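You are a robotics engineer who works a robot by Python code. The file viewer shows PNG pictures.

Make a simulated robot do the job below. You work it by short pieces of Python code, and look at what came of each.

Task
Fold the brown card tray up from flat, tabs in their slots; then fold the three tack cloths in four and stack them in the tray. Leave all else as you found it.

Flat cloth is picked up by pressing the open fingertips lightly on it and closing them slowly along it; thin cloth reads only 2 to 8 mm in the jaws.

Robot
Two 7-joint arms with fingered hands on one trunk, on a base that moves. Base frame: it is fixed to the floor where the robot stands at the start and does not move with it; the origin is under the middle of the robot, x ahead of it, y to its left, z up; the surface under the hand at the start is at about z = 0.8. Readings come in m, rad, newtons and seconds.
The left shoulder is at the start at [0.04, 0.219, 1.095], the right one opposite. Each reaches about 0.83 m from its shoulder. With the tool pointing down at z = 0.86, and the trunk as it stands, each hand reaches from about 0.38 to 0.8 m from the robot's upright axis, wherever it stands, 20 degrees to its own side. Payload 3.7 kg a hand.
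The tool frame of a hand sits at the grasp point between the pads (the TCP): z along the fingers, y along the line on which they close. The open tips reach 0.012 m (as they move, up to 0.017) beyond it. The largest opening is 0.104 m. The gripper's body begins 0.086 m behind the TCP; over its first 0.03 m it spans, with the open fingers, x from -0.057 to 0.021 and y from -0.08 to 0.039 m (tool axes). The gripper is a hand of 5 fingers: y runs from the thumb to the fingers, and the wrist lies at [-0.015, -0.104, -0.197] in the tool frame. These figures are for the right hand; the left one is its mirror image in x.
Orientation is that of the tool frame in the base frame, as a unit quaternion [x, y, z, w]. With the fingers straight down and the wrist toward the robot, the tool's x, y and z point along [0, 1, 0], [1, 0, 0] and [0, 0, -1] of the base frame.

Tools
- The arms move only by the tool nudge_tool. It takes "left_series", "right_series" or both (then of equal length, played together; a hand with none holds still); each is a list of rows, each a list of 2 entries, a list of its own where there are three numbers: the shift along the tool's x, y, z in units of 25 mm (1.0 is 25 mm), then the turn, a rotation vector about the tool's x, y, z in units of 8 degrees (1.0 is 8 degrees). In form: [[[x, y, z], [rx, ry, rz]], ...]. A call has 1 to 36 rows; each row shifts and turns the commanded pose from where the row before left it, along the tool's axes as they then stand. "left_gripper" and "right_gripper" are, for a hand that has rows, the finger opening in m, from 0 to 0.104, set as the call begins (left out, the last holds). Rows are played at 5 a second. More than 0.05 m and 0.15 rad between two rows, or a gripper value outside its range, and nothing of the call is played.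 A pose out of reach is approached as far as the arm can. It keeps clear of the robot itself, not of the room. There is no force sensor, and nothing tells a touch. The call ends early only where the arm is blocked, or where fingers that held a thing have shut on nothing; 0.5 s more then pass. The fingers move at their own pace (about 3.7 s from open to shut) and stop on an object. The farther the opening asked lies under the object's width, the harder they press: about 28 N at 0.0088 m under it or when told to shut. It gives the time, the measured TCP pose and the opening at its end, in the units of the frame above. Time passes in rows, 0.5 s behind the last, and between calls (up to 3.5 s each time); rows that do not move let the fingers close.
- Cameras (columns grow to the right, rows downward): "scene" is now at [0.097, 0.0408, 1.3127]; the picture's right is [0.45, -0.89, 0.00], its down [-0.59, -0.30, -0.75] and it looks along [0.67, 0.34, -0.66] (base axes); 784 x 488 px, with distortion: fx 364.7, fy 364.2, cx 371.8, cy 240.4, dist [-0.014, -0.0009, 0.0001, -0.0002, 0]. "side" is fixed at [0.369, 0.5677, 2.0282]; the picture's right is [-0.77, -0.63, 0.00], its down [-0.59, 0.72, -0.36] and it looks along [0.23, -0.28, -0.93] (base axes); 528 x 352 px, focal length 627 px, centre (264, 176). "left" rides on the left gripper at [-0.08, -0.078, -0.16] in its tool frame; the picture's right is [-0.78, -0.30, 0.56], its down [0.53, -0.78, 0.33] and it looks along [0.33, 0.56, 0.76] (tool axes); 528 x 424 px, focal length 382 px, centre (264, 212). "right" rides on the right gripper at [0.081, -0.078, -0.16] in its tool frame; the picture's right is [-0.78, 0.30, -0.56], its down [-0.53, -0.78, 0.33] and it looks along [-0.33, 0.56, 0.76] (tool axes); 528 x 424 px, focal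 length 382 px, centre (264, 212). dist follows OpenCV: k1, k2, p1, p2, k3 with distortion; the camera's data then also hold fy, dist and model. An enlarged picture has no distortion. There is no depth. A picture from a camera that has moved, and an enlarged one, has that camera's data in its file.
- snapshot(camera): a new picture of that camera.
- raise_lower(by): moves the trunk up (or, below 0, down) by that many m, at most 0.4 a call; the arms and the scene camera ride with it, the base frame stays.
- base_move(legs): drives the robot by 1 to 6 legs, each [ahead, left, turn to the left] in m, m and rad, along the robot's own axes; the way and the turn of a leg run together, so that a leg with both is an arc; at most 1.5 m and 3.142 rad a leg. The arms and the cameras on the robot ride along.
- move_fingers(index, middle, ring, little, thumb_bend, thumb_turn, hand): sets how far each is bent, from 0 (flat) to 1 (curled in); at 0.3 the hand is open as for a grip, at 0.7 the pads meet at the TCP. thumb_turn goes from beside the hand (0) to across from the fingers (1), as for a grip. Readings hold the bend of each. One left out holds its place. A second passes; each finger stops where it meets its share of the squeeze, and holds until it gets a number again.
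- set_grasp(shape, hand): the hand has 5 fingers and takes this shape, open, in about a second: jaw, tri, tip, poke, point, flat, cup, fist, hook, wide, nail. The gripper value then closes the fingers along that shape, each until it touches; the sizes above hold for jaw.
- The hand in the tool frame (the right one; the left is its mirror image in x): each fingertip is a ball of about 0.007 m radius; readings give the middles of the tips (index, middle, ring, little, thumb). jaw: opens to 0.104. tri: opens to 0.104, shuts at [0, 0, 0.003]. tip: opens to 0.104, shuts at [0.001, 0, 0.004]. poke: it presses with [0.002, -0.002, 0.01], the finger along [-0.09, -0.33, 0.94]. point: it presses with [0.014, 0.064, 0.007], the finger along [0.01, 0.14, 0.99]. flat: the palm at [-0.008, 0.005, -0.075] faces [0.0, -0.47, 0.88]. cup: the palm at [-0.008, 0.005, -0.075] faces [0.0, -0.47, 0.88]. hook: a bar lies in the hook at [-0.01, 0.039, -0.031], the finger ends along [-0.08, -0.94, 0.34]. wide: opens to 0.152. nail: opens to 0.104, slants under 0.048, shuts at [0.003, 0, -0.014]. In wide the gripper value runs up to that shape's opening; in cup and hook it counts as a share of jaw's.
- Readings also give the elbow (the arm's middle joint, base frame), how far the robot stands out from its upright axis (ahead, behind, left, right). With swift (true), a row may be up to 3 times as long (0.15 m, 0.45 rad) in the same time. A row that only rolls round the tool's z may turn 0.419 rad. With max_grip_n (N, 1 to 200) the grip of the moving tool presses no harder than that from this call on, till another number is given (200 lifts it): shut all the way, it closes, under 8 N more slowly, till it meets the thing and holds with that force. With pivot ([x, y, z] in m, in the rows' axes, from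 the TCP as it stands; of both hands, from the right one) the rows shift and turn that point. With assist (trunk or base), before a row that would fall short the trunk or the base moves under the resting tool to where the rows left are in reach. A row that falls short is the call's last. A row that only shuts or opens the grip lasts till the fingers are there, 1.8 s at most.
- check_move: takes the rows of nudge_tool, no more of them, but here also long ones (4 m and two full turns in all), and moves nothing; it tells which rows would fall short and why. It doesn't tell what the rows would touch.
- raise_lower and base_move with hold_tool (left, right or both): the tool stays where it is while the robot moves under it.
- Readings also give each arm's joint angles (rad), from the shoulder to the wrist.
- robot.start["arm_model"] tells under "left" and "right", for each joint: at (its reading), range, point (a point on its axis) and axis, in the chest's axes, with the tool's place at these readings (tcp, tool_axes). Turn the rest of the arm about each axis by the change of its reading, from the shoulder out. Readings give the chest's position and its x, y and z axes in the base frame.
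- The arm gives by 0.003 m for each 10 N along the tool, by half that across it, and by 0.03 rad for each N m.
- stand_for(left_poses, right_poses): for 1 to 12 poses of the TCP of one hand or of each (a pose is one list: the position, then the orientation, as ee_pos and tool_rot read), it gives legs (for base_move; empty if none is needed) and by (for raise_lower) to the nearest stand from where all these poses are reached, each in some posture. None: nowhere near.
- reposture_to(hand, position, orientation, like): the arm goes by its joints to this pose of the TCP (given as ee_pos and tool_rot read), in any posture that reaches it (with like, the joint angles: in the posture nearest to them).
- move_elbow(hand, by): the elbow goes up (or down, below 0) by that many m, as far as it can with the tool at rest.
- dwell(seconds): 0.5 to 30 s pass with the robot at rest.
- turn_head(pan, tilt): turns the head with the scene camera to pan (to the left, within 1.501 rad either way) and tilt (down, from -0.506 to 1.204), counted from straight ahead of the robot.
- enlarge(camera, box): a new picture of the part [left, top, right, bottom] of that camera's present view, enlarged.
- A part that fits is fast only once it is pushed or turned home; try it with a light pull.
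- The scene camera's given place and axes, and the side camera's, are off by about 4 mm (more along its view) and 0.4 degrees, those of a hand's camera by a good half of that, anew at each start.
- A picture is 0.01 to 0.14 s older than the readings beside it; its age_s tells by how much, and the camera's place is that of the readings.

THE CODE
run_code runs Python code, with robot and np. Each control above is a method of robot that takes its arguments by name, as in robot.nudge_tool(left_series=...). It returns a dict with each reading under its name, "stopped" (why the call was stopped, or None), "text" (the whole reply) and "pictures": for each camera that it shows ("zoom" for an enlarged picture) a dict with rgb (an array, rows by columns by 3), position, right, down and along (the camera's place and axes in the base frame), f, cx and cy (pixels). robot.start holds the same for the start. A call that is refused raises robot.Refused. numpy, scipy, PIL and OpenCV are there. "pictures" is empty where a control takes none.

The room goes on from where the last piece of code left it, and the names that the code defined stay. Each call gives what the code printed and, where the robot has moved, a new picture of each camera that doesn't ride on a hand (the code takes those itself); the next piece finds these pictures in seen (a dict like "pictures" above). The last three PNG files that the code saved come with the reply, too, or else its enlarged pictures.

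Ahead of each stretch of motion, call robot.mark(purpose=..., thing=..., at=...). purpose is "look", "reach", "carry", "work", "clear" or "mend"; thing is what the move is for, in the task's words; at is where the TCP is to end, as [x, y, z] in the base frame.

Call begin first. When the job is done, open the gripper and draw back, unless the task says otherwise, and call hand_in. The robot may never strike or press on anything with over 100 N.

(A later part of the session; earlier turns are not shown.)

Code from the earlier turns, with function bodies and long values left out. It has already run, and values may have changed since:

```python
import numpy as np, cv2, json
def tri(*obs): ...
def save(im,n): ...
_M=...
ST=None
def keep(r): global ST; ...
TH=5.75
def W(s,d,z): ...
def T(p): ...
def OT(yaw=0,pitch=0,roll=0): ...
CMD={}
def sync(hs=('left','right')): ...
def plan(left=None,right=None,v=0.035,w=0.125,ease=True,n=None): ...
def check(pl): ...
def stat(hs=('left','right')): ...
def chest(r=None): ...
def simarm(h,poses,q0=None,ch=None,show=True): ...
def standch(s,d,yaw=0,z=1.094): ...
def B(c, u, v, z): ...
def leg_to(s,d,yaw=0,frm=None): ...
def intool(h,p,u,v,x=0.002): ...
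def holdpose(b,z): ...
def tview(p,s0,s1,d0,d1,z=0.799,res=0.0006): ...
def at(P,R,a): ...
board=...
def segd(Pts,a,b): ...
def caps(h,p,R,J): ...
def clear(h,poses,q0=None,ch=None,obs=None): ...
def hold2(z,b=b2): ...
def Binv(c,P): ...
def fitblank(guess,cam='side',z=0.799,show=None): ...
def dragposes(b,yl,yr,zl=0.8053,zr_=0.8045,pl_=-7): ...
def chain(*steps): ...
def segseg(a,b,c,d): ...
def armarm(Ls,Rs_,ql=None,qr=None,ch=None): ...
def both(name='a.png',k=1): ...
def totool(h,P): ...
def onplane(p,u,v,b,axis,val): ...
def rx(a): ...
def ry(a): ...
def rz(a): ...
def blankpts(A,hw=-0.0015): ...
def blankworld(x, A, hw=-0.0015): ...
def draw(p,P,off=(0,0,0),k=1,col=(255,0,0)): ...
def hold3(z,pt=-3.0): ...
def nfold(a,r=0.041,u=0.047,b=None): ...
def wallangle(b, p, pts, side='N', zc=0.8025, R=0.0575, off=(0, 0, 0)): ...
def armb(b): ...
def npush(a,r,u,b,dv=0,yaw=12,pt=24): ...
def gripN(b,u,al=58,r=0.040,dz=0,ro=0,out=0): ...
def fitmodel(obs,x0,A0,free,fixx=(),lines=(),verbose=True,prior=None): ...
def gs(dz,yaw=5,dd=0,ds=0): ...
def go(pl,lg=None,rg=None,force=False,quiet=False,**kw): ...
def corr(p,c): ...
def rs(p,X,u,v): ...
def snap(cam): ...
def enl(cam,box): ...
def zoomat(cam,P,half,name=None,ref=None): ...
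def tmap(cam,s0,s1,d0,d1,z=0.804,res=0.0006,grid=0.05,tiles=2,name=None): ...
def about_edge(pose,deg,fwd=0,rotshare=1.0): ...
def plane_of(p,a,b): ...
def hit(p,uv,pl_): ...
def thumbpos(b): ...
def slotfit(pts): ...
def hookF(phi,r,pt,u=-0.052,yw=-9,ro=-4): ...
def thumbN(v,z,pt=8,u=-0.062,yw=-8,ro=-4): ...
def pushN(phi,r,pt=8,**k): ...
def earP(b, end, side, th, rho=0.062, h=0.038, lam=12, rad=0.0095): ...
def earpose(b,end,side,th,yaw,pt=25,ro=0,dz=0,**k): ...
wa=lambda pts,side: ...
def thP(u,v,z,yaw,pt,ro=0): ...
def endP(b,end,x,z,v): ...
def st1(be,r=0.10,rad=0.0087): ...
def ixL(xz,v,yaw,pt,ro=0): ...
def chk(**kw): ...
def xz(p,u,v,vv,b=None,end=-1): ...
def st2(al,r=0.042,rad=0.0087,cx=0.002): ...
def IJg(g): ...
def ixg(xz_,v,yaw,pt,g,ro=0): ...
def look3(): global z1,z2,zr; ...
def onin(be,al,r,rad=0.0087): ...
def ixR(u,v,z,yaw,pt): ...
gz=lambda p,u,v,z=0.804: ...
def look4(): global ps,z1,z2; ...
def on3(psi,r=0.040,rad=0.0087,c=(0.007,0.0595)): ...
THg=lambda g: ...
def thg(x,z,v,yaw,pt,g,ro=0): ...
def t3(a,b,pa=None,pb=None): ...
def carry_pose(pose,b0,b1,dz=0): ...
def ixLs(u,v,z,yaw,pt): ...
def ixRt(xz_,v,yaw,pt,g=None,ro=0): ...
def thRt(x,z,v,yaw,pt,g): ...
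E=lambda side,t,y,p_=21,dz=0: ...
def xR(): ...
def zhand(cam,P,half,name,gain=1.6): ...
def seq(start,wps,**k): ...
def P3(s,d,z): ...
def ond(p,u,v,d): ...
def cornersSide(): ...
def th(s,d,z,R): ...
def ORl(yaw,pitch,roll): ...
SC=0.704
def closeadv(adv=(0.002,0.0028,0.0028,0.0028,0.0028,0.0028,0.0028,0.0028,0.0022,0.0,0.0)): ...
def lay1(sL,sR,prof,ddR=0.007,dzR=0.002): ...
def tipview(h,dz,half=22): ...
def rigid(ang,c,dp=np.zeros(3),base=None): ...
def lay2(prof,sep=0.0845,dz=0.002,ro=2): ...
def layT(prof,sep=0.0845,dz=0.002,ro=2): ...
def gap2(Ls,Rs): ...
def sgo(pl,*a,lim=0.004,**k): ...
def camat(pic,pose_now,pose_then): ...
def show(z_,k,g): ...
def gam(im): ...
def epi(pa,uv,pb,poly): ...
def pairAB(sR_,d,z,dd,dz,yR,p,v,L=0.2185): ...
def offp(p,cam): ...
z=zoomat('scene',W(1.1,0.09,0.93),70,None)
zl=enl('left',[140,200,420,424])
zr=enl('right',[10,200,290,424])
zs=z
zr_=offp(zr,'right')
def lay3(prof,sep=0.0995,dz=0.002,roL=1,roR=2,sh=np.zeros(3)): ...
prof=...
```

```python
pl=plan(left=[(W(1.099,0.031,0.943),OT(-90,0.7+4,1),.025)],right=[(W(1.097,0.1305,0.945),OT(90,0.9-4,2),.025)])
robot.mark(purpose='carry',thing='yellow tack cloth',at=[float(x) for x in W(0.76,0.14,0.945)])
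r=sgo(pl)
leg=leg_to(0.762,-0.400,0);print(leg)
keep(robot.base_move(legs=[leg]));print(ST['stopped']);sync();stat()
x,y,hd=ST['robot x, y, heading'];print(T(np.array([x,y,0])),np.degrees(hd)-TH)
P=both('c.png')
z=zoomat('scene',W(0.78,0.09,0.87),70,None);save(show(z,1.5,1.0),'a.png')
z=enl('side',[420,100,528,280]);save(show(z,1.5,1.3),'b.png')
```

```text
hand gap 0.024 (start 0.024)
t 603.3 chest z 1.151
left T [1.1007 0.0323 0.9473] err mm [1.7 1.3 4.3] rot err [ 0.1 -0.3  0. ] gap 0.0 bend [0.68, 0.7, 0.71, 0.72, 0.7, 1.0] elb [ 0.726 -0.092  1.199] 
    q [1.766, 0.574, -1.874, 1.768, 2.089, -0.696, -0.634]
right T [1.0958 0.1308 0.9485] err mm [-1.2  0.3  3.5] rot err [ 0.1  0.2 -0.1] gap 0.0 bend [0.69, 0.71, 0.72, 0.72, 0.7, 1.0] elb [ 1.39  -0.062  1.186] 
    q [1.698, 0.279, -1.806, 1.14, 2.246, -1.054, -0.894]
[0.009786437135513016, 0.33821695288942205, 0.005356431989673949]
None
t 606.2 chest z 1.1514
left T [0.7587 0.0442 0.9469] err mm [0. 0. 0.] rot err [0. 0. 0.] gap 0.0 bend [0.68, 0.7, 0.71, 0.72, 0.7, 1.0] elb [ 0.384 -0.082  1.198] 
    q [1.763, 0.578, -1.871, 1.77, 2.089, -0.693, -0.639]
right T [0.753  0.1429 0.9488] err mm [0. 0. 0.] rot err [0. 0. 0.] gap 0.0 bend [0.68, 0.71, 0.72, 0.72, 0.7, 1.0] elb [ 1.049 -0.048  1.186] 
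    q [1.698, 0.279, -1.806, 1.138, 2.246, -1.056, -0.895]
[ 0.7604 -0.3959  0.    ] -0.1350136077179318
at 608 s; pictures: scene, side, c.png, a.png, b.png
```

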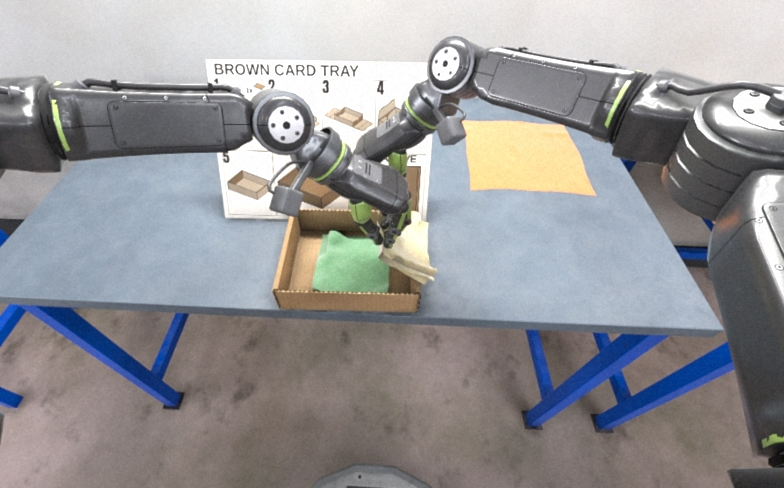

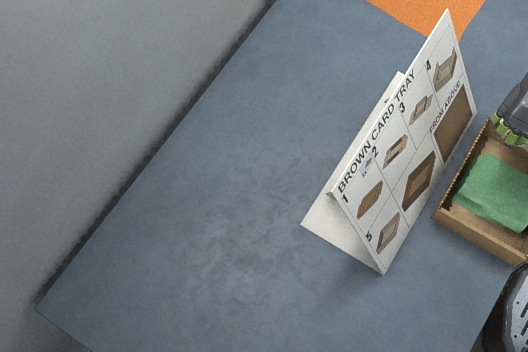

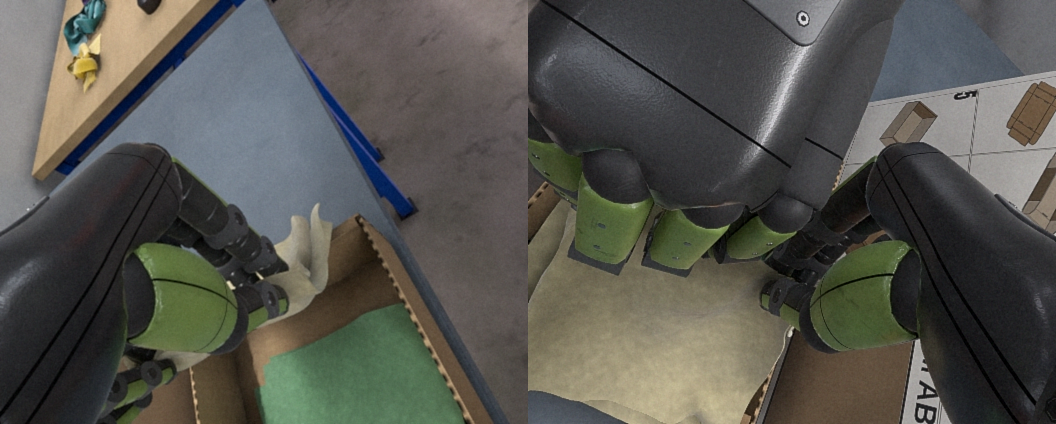

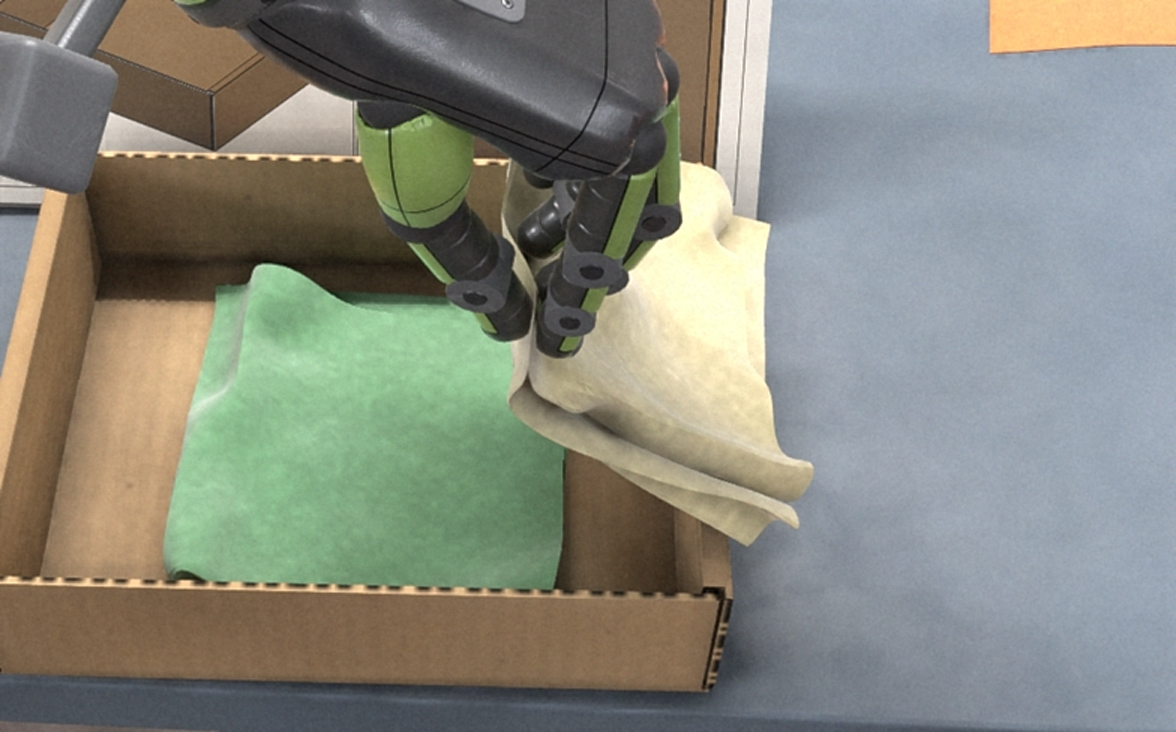

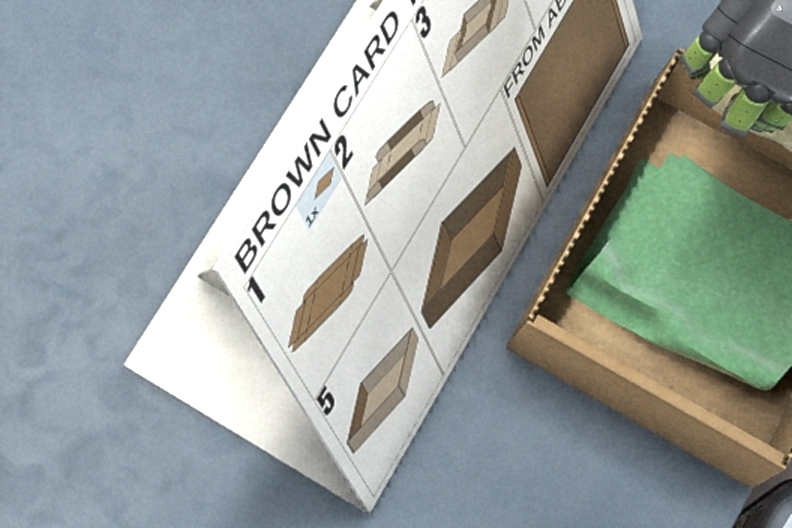

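```python
prof=[(0.03,0.041,0.912,9,.015),(0.005,0.039,0.879,14,.012),(-0.018,0.037,0.857,14,.01),(-0.036,0.035,0.843,14,.008),(-0.046,0.035,0.837,14,.008)]
pl=plan(**lay3(prof,sep=0.099))
robot.mark(purpose='carry',thing='yellow tack cloth',at=[float(x) for x in pl['right'][-1][0]])
_=clear('right',pl['right']);_=clear('left',pl['left'])
r=sgo(pl)
P=both('c.png')
z=zoomat('scene',W(0.72,0.09,0.84),60,None);save(show(z,1.5,1.0),'a.png')
z=enl('side',[430,110,528,270]);save(show(z,1.5,1.3),'b.png')
```

```text
right board clearance {'upper': 0.337, 'fore': 0.135, 'wrist': 0.113, 'palm': 0.073, 'fing': 0.043, 'cam': 0.177} lowest elbow 1.13 max err 0.0001 limit margin 0.25
left board clearance {'upper': 0.395, 'fore': 0.203, 'wrist': 0.187, 'palm': 0.164, 'fing': 0.138, 'cam': 0.246} lowest elbow 1.10 max err 0.0001 limit margin 0.61
hand gap 0.024 (start 0.024)
t 611.3 chest z 1.1518
left T [0.6592 0.0364 0.8378] err mm [0.2 1.4 0.8] rot err [-0.1 -0.4  0.1] gap 0.0 bend [0.68, 0.69, 0.71, 0.72, 0.7, 1.0] elb [ 0.308 -0.147  1.098] 
    q [1.326, 0.892, -1.721, 1.728, 2.234, -0.681, -1.237]
right T [0.656  0.1331 0.8382] err mm [-1.  -0.9 -0.8] rot err [-0.1  0.1 -0.1] gap 0.0 bend [0.68, 0.71, 0.72, 0.72, 0.7, 1.0] elb [ 0.922 -0.046  1.116] 
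    q [1.468, -0.124, -1.787, 0.75, 1.977, -1.072, -0.801]
at 613 s; pictures: scene, side, c.png, a.png, b.png
```

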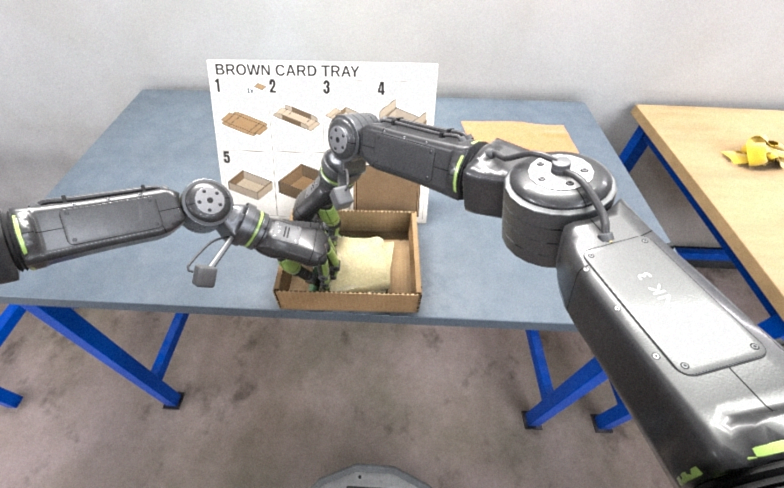

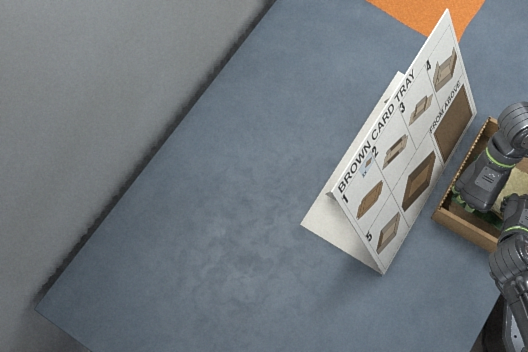

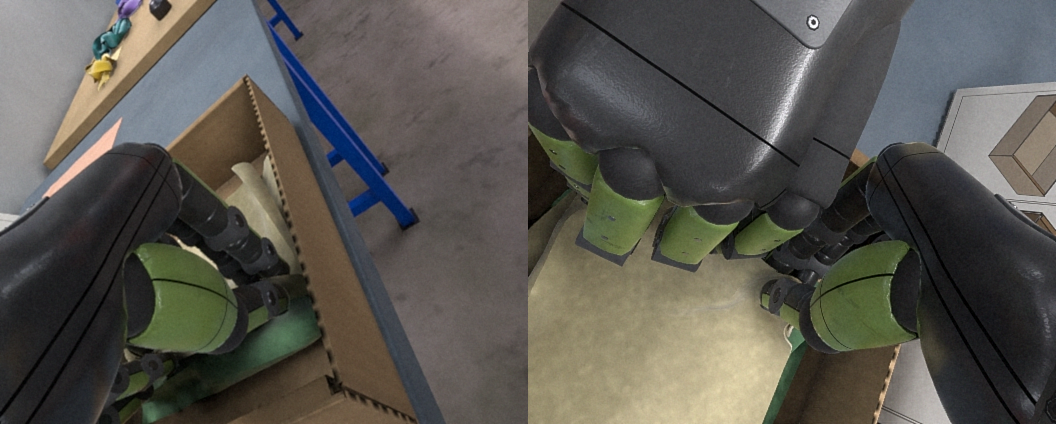

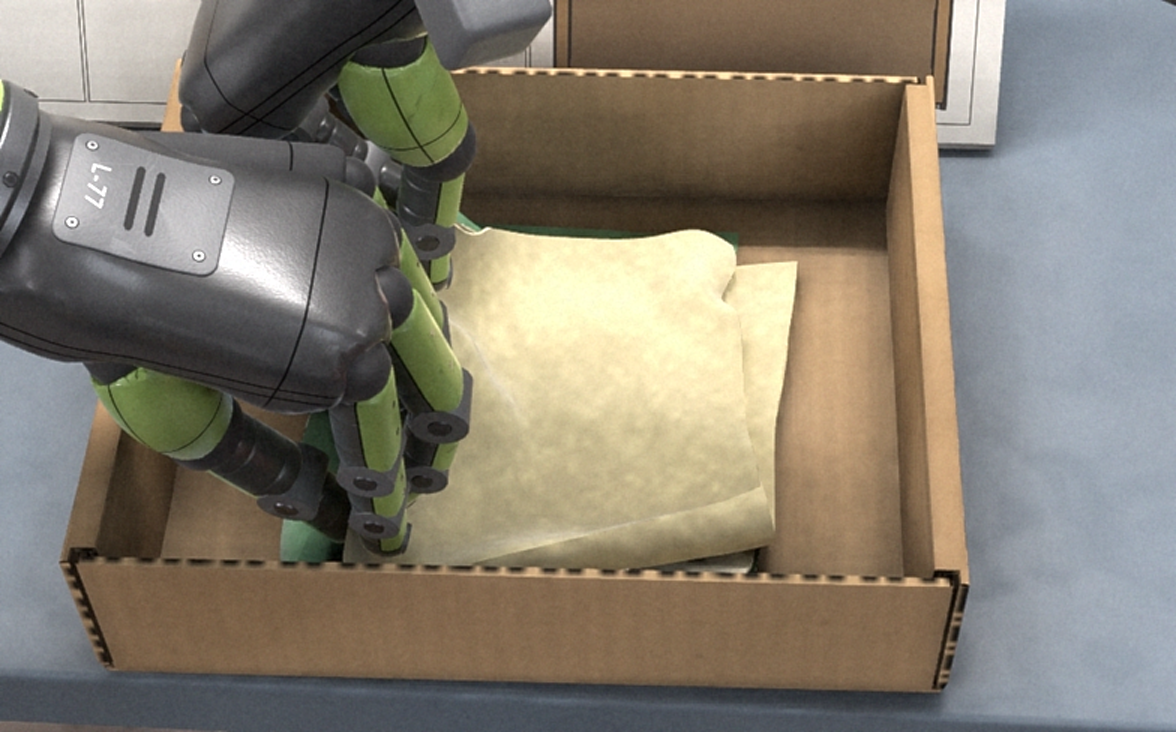

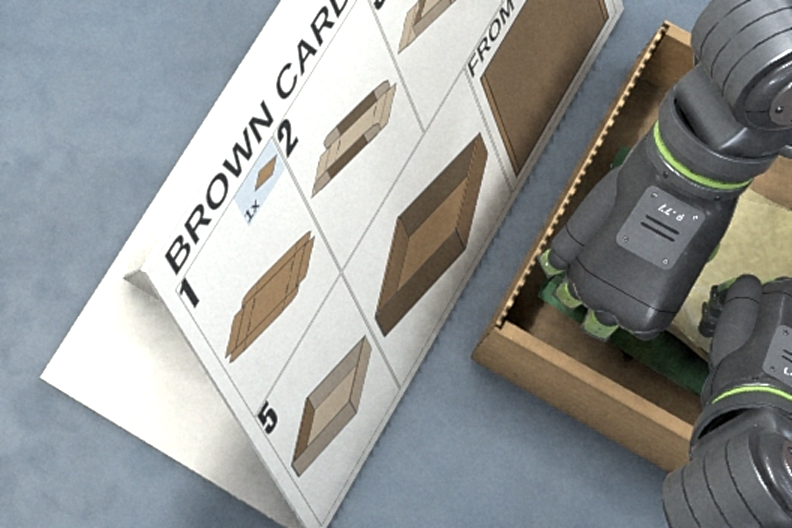

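```python
pl=chain(dict(wait=5),dict(left=[(W(SC-0.049,0.035,0.865),OT(-90,12,1),.012),(W(SC-0.06,0.033,0.90),OT(-88,8,1),.02),(W(SC-0.11,0.02,0.95),OT(-65,4,0),.03)],
                           right=[(W(SC-0.049,0.134,0.867),OT(90,-11,2),.012),(W(SC-0.04,0.134,0.905),OT(88,-6,2),.02),(W(SC+0.07,0.125,0.96),OT(60,4,0),.035)]))
robot.mark(purpose='clear',thing='yellow tack cloth',at=[float(x) for x in pl['right'][-1][0]])
_=clear('right',pl['right']);print(len(pl['left']))
r=sgo(pl,lg=0.028,rg=0.028)
P=both('c.png')
z=zoomat('scene',W(0.72,0.09,0.84),60,None);save(show(z,1.5,1.0),'a.png')
tmap('side',0.55,0.88,-0.03,0.24,res=0.0004,z=0.82,name='b.png',grid=0.02)
```

```text
right board clearance {'upper': 0.331, 'fore': 0.135, 'wrist': 0.113, 'palm': 0.073, 'fing': 0.043, 'cam': 0.177} lowest elbow 1.11 max err 0.0001 limit margin 0.27
15
hand gap 0.024 (start 0.024)
t 617.8 chest z 1.1525
left T [0.5948 0.019  0.9505] err mm [ 0.8 -1.   0.5] rot err [-0.1  0.1 -0. ] gap 0.0292 bend [0.6, 0.6, 0.59, 0.59, 0.59, 1.0] elb [ 0.261 -0.208  1.188] 
    q [1.85, 1.136, -1.944, 2.091, 1.817, -0.714, -0.307]
right T [0.7745 0.1246 0.9603] err mm [ 0.5 -0.4  0.3] rot err [ 0.  -0.3  0.1] gap 0.0295 bend [0.59, 0.59, 0.6, 0.6, 0.58, 1.0] elb [ 1.133 -0.079  1.18 ] 
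    q [1.676, 0.562, -1.723, 1.658, 1.614, -0.75, 0.047]
at 618 s; pictures: scene, side, c.png, a.png, b.png
```

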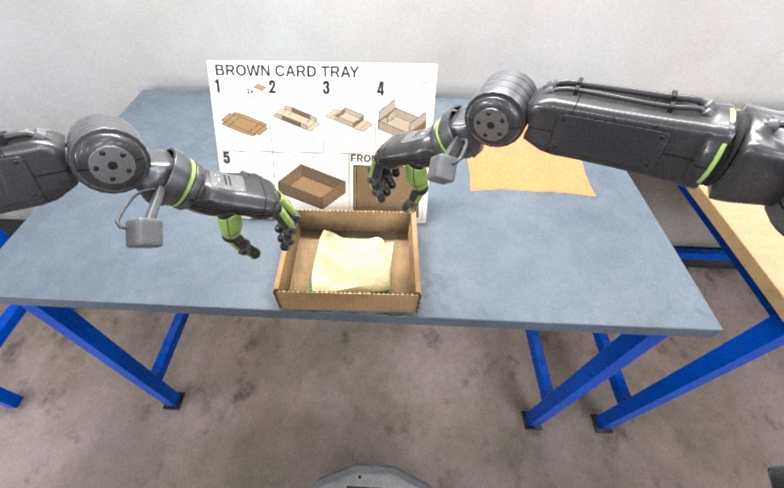

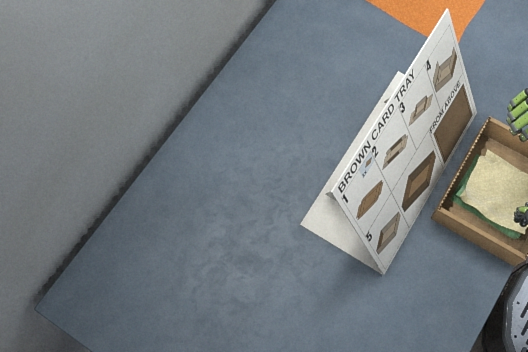

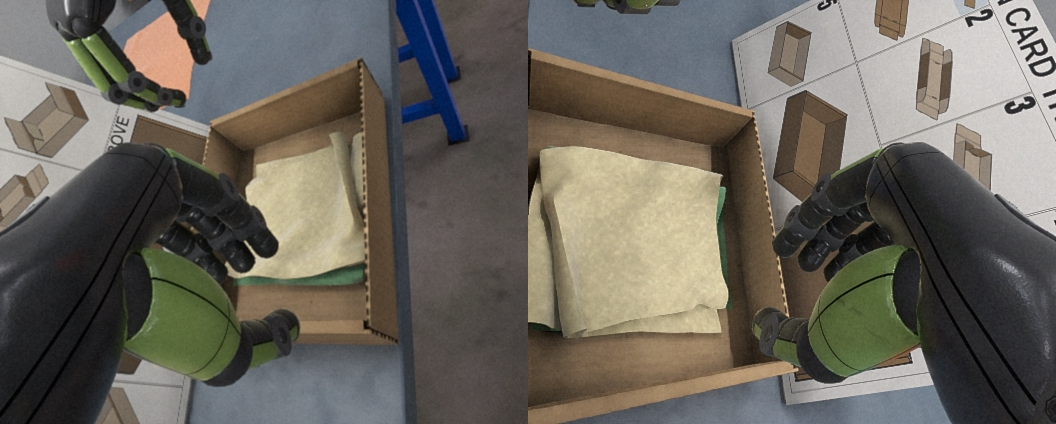

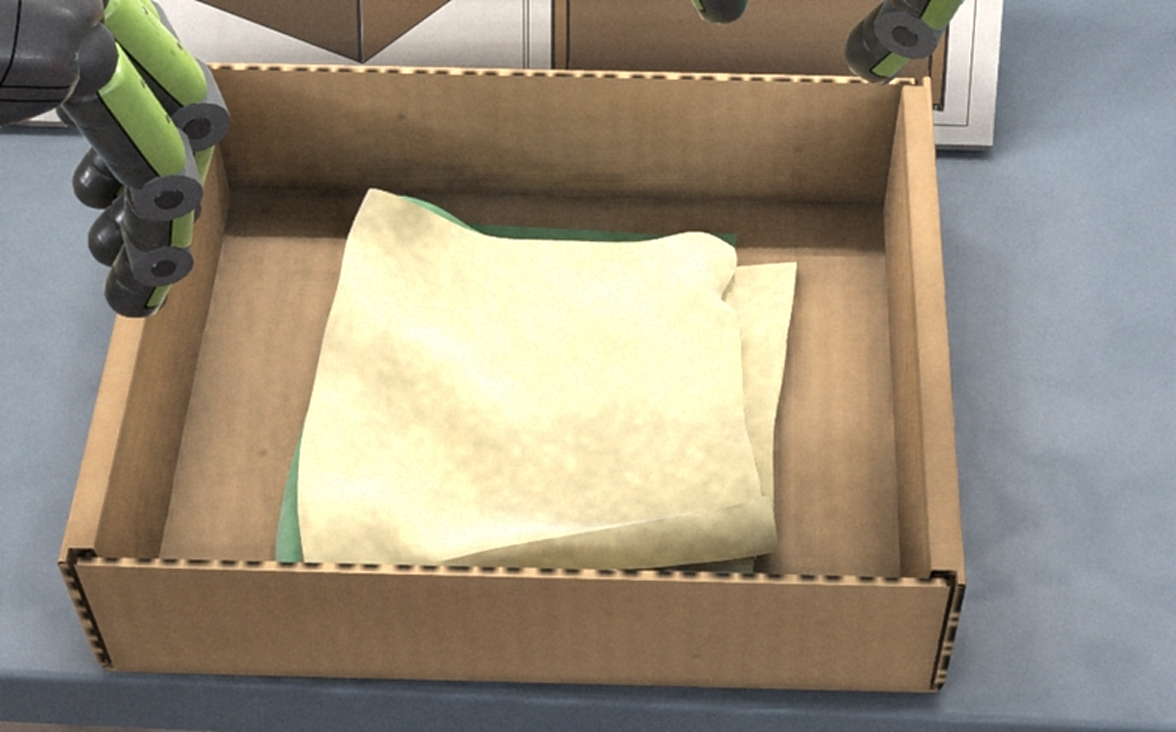

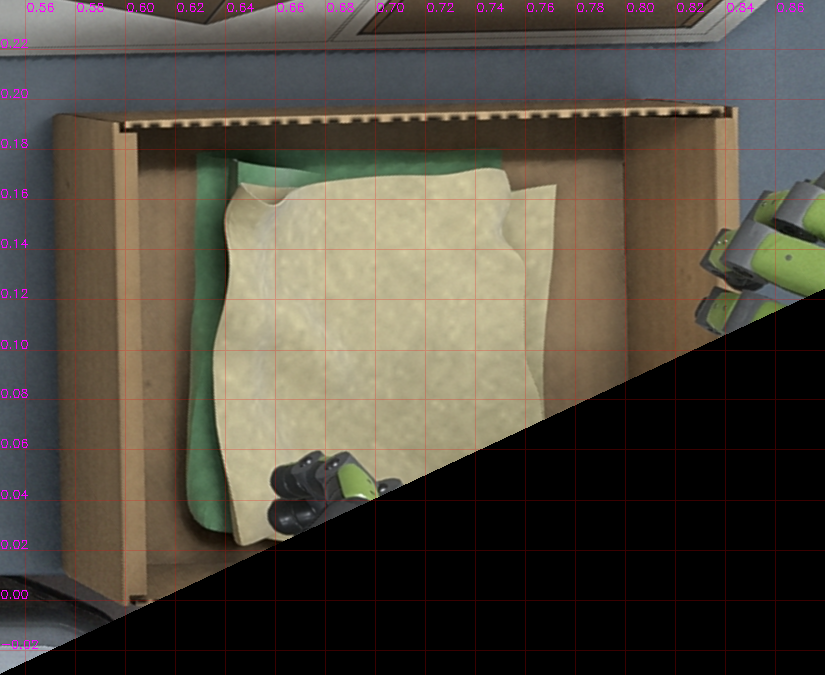

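```python
zr=zhand('right',W(0.765,0.15,0.82),40,None);save(show(zr,2,1.35),'a.png')
zr2=zhand('right',W(0.765,0.04,0.82),50,None);save(show(zr2,2,1.35),'b.png')
zl=zhand('left',W(0.74,0.04,0.82),60,None);save(show(zl,2,1.35),'c.png')
```

```text
at 618 s; pictures: a.png, b.png, c.png
```

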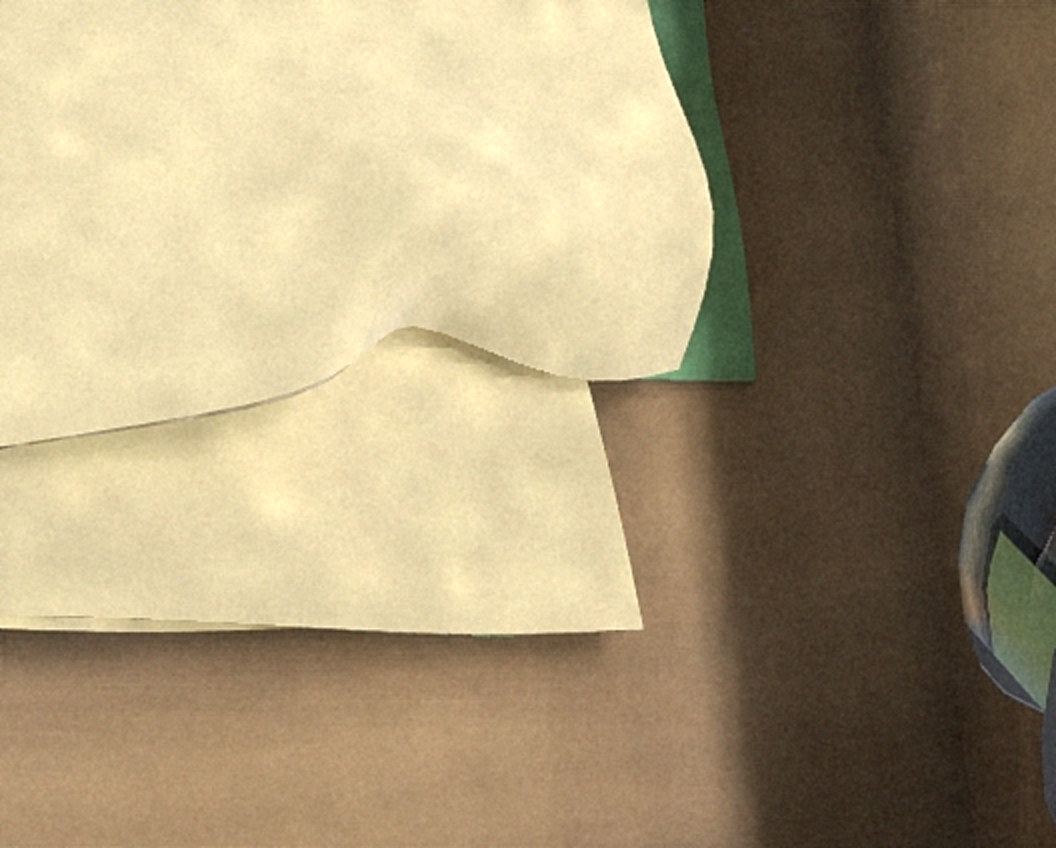

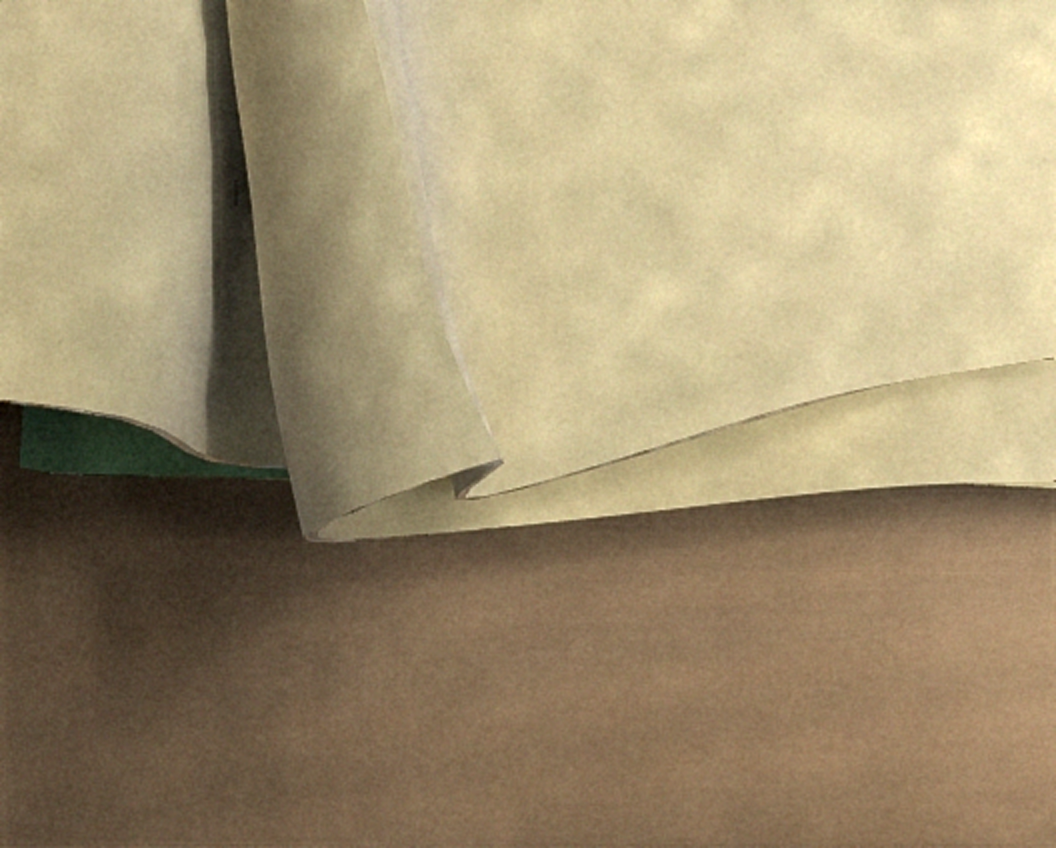

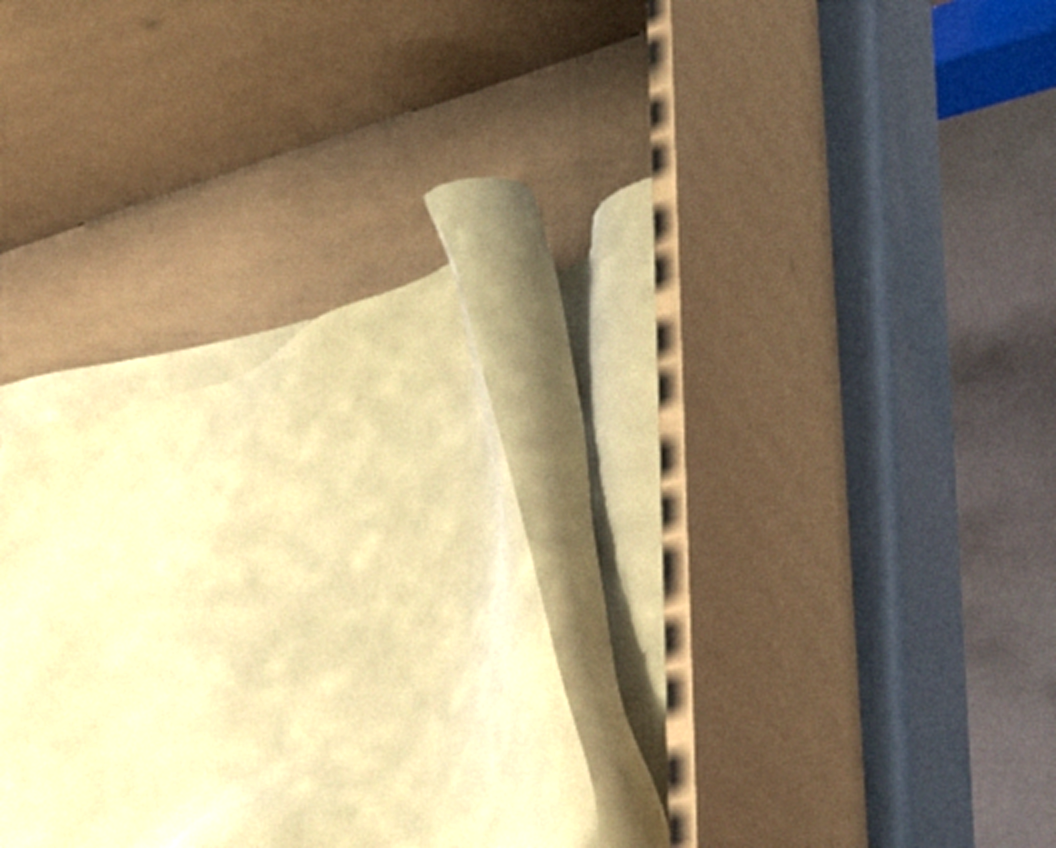

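```python
tmap('scene',0.9,1.32,0.28,0.68,res=0.0006,name='a.png')
tmap('side',0.9,1.32,0.28,0.68,res=0.0006,name='b.png')
x,y,hd=ST['robot x, y, heading'];B0=T(np.array([x,y,0]));print(B0)
# travel pose: what the hands will hold over the orange cloth, expressed at the present stand
B1=np.array([1.09,-0.207,0]);sh=W(B0[0],B0[1],0)-W(B1[0],B1[1],0)
print(board)
```

```text
[ 0.7604 -0.3959  0.    ]
[[ 0.3524  0.2195  0.797 ]
 [ 0.3574  0.22    0.8056]
 [ 0.3625  0.2205  0.8143]
 ...
 [ 0.5362 -0.1891  1.0387]
 [ 0.5413 -0.1886  1.0474]
 [ 0.5463 -0.1881  1.056 ]]
at 618 s; pictures: a.png, b.png
```

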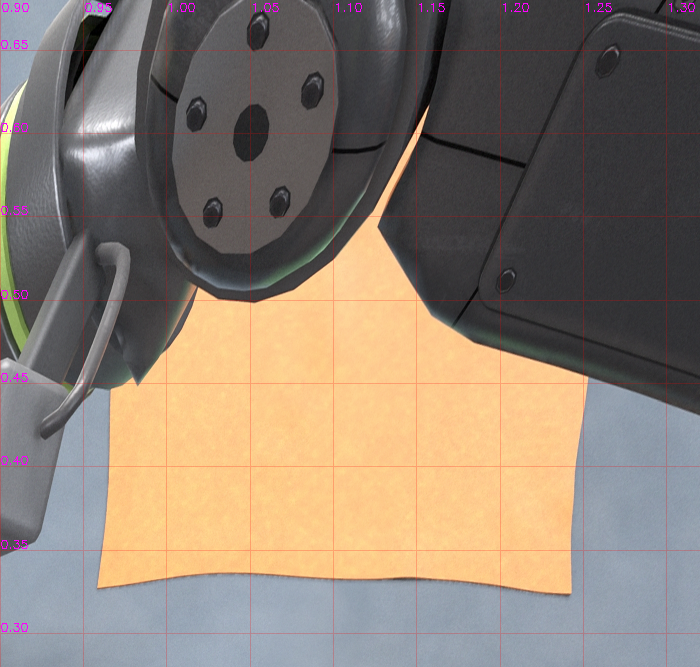

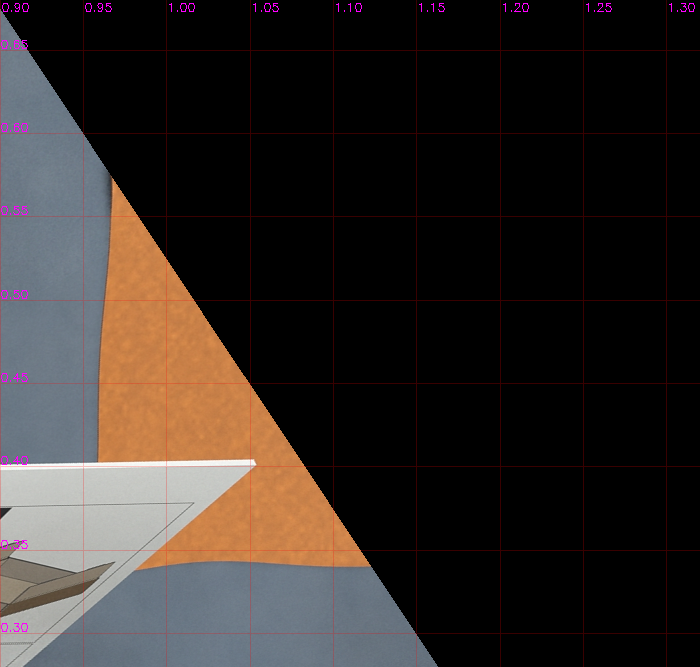

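```python
def pathclear(targets,n=12):
    x,y,hd=ST['robot x, y, heading'];P0=np.array([x,y,0]);prev=P0;best={}
    C={h:caps(h,*CMD[h],simarm(h,[CMD[h]],None,None,False)[0][2]) for h in ('left','right')}
    for s,d in targets:
        P1=W(s,d,0)
        for a in np.linspace(0,1,n):
            dv=prev+(P1-prev)*a-P0
            for h in C:
                for k,(p,q,r) in C[h].items(): best[h+k]=min(best.get(h+k,9),round(float(segd(board,p+dv,q+dv)-r),3))
        prev=P1
    return best
b=pathclear([(1.092,-0.207)]);print(b)
assert min(b.values())>0.03
robot.mark(purpose='reach',thing='orange tack cloth',at=[float(x) for x in W(1.105,0.315,0.96)])
keep(robot.base_move(legs=[leg_to(1.092,-0.209,0)]));print(ST['stopped']);sync();stat()
x,y,hd=ST['robot x, y, heading'];print(T(np.array([x,y,0])),np.degrees(hd)-TH)
tmap('scene',0.9,1.32,0.28,0.68,res=0.0005,name='a.png')
P=both('c.png')
```

```text
{'leftupper': 0.338, 'leftfore': 0.165, 'leftwrist': 0.131, 'leftpalm': 0.094, 'leftfing': 0.07, 'leftcam': 0.198, 'rightupper': 0.469, 'rightfore': 0.239, 'rightwrist': 0.192, 'rightpalm': 0.101, 'rightfing': 0.053, 'rightcam': 0.255}
None
t 620.8 chest z 1.1527
left T [0.9227 0.2063 0.9506] err mm [0. 0. 0.] rot err [0. 0. 0.] gap 0.0292 bend [0.6, 0.6, 0.59, 0.59, 0.59, 1.0] elb [ 0.59  -0.02   1.188] 
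    q [1.85, 1.133, -1.944, 2.089, 1.817, -0.714, -0.307]
right T [1.1023 0.3115 0.9602] err mm [0. 0. 0.] rot err [0. 0. 0.] gap 0.0295 bend [0.59, 0.59, 0.6, 0.6, 0.58, 1.0] elb [1.46  0.108 1.179] 
    q [1.676, 0.564, -1.721, 1.656, 1.62, -0.75, 0.044]
[ 1.0858 -0.2094  0.    ] -0.306900946257179
at 621 s; pictures: scene, side, a.png, c.png
```

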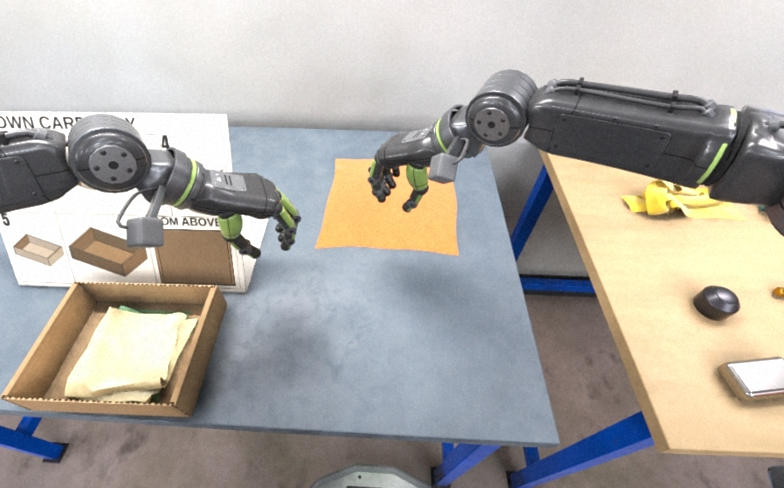

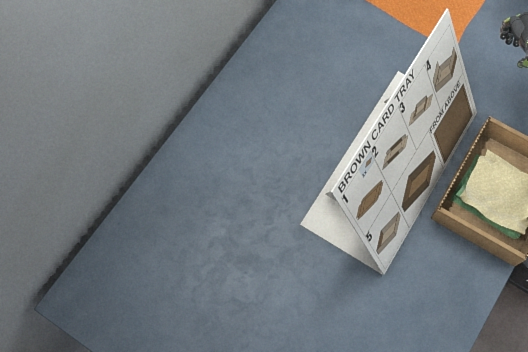

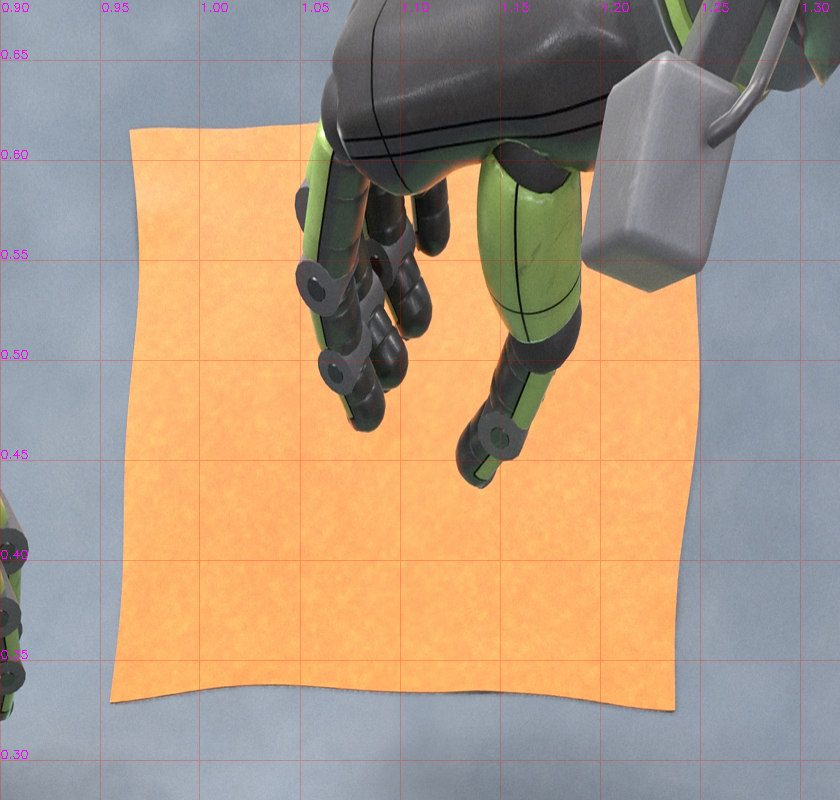

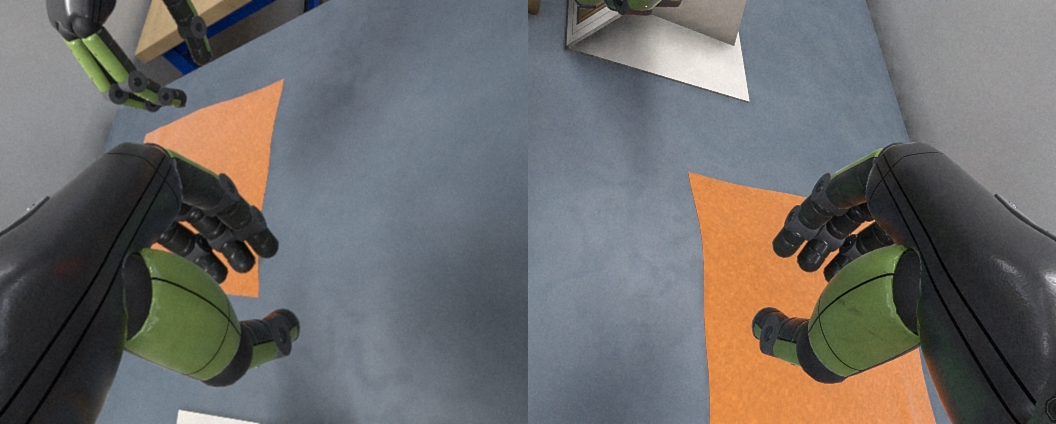

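```python
RL=OT(-7,0.6);RR=OT(7,0.9)
pl=plan(left=[(W(0.975,0.34,0.93),OT(-35,3),.04),(W(0.993,0.4755,0.855),RL,.03)],right=[(W(1.18,0.40,0.925),OT(32,3),.04),(W(1.217,0.4795,0.857),RR,.03)])
_=clear('left',pl['left']);print(len(pl['left']),armarm if False else '')
robot.mark(purpose='reach',thing='orange tack cloth',at=[float(x) for x in W(1.217,0.4795,0.81)])
r=sgo(pl,lg=0.038,rg=0.038)
a=tmap('left',0.92,1.30,0.30,0.66,res=0.0006,grid=0.02);b=tmap('right',0.92,1.30,0.30,0.66,res=0.0006,grid=0.02);save(np.hstack([a,b]),'b.png')
tmap('scene',0.9,1.32,0.28,0.68,res=0.0005,name='a.png')
```

```text
left board clearance {'upper': 0.178, 'fore': 0.055, 'wrist': 0.059, 'palm': 0.058, 'fing': 0.083, 'cam': 0.117} lowest elbow 1.15 max err 0.0001 limit margin 0.45
11 
hand gap 0.031 (start 0.094)
t 624.1 chest z 1.1514
left T [0.9921 0.4765 0.855 ] err mm [-0.9  1.   0. ] rot err [-0.2 -0.1  0.1] gap 0.0382 bend [0.56, 0.56, 0.56, 0.56, 0.55, 1.0] elb [0.803 0.143 1.149] 
    q [1.59, 0.267, -2.009, 1.004, 1.304, -0.709, 0.883]
right T [1.2165 0.4803 0.8569] err mm [-0.5  0.8 -0.1] rot err [-0.2  0.1 -0.2] gap 0.0382 bend [0.56, 0.55, 0.56, 0.56, 0.55, 1.0] elb [1.398 0.134 1.132] 
    q [1.524, 0.351, -1.85, 1.011, 1.225, -0.763, 0.78]
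at 624 s; pictures: scene, side, b.png, a.png
```

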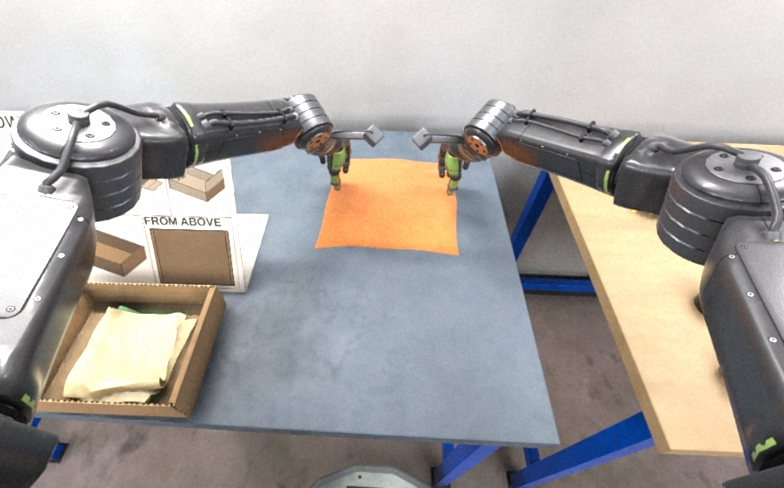

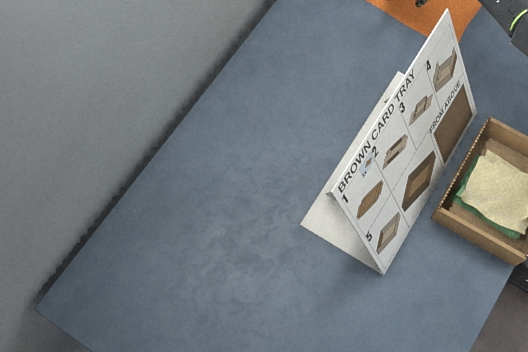

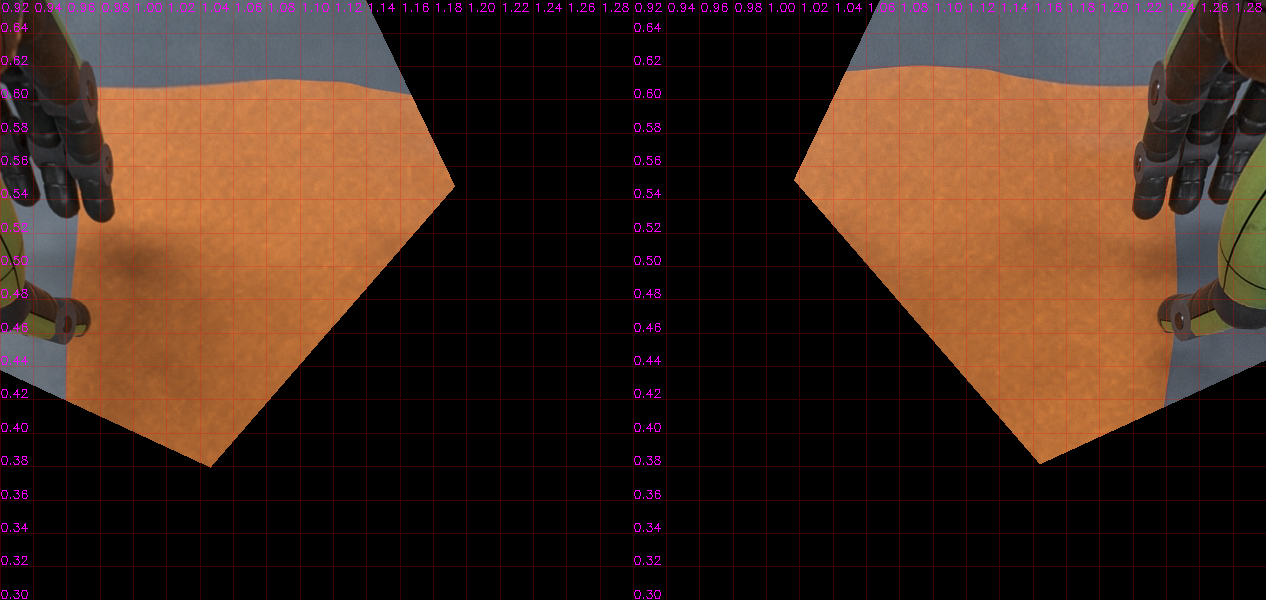

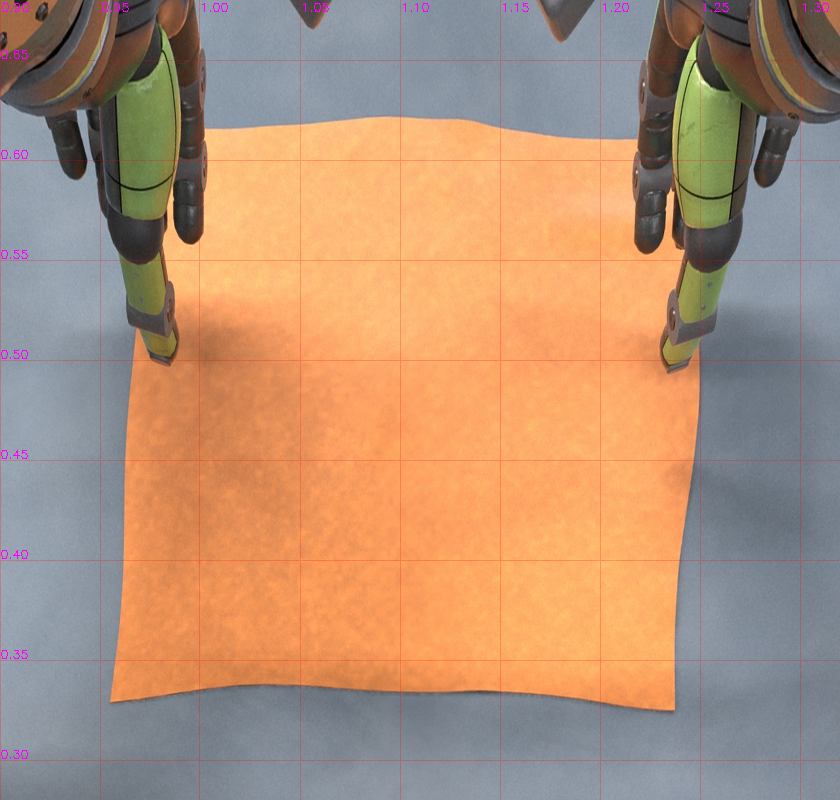

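```python
save(np.hstack([tipview('left',0),tipview('right',0)]),'a.png')
```

```text
left px per mm 5.2957437112854455
right px per mm 5.312148414726222
at 624 s; pictures: a.png
```

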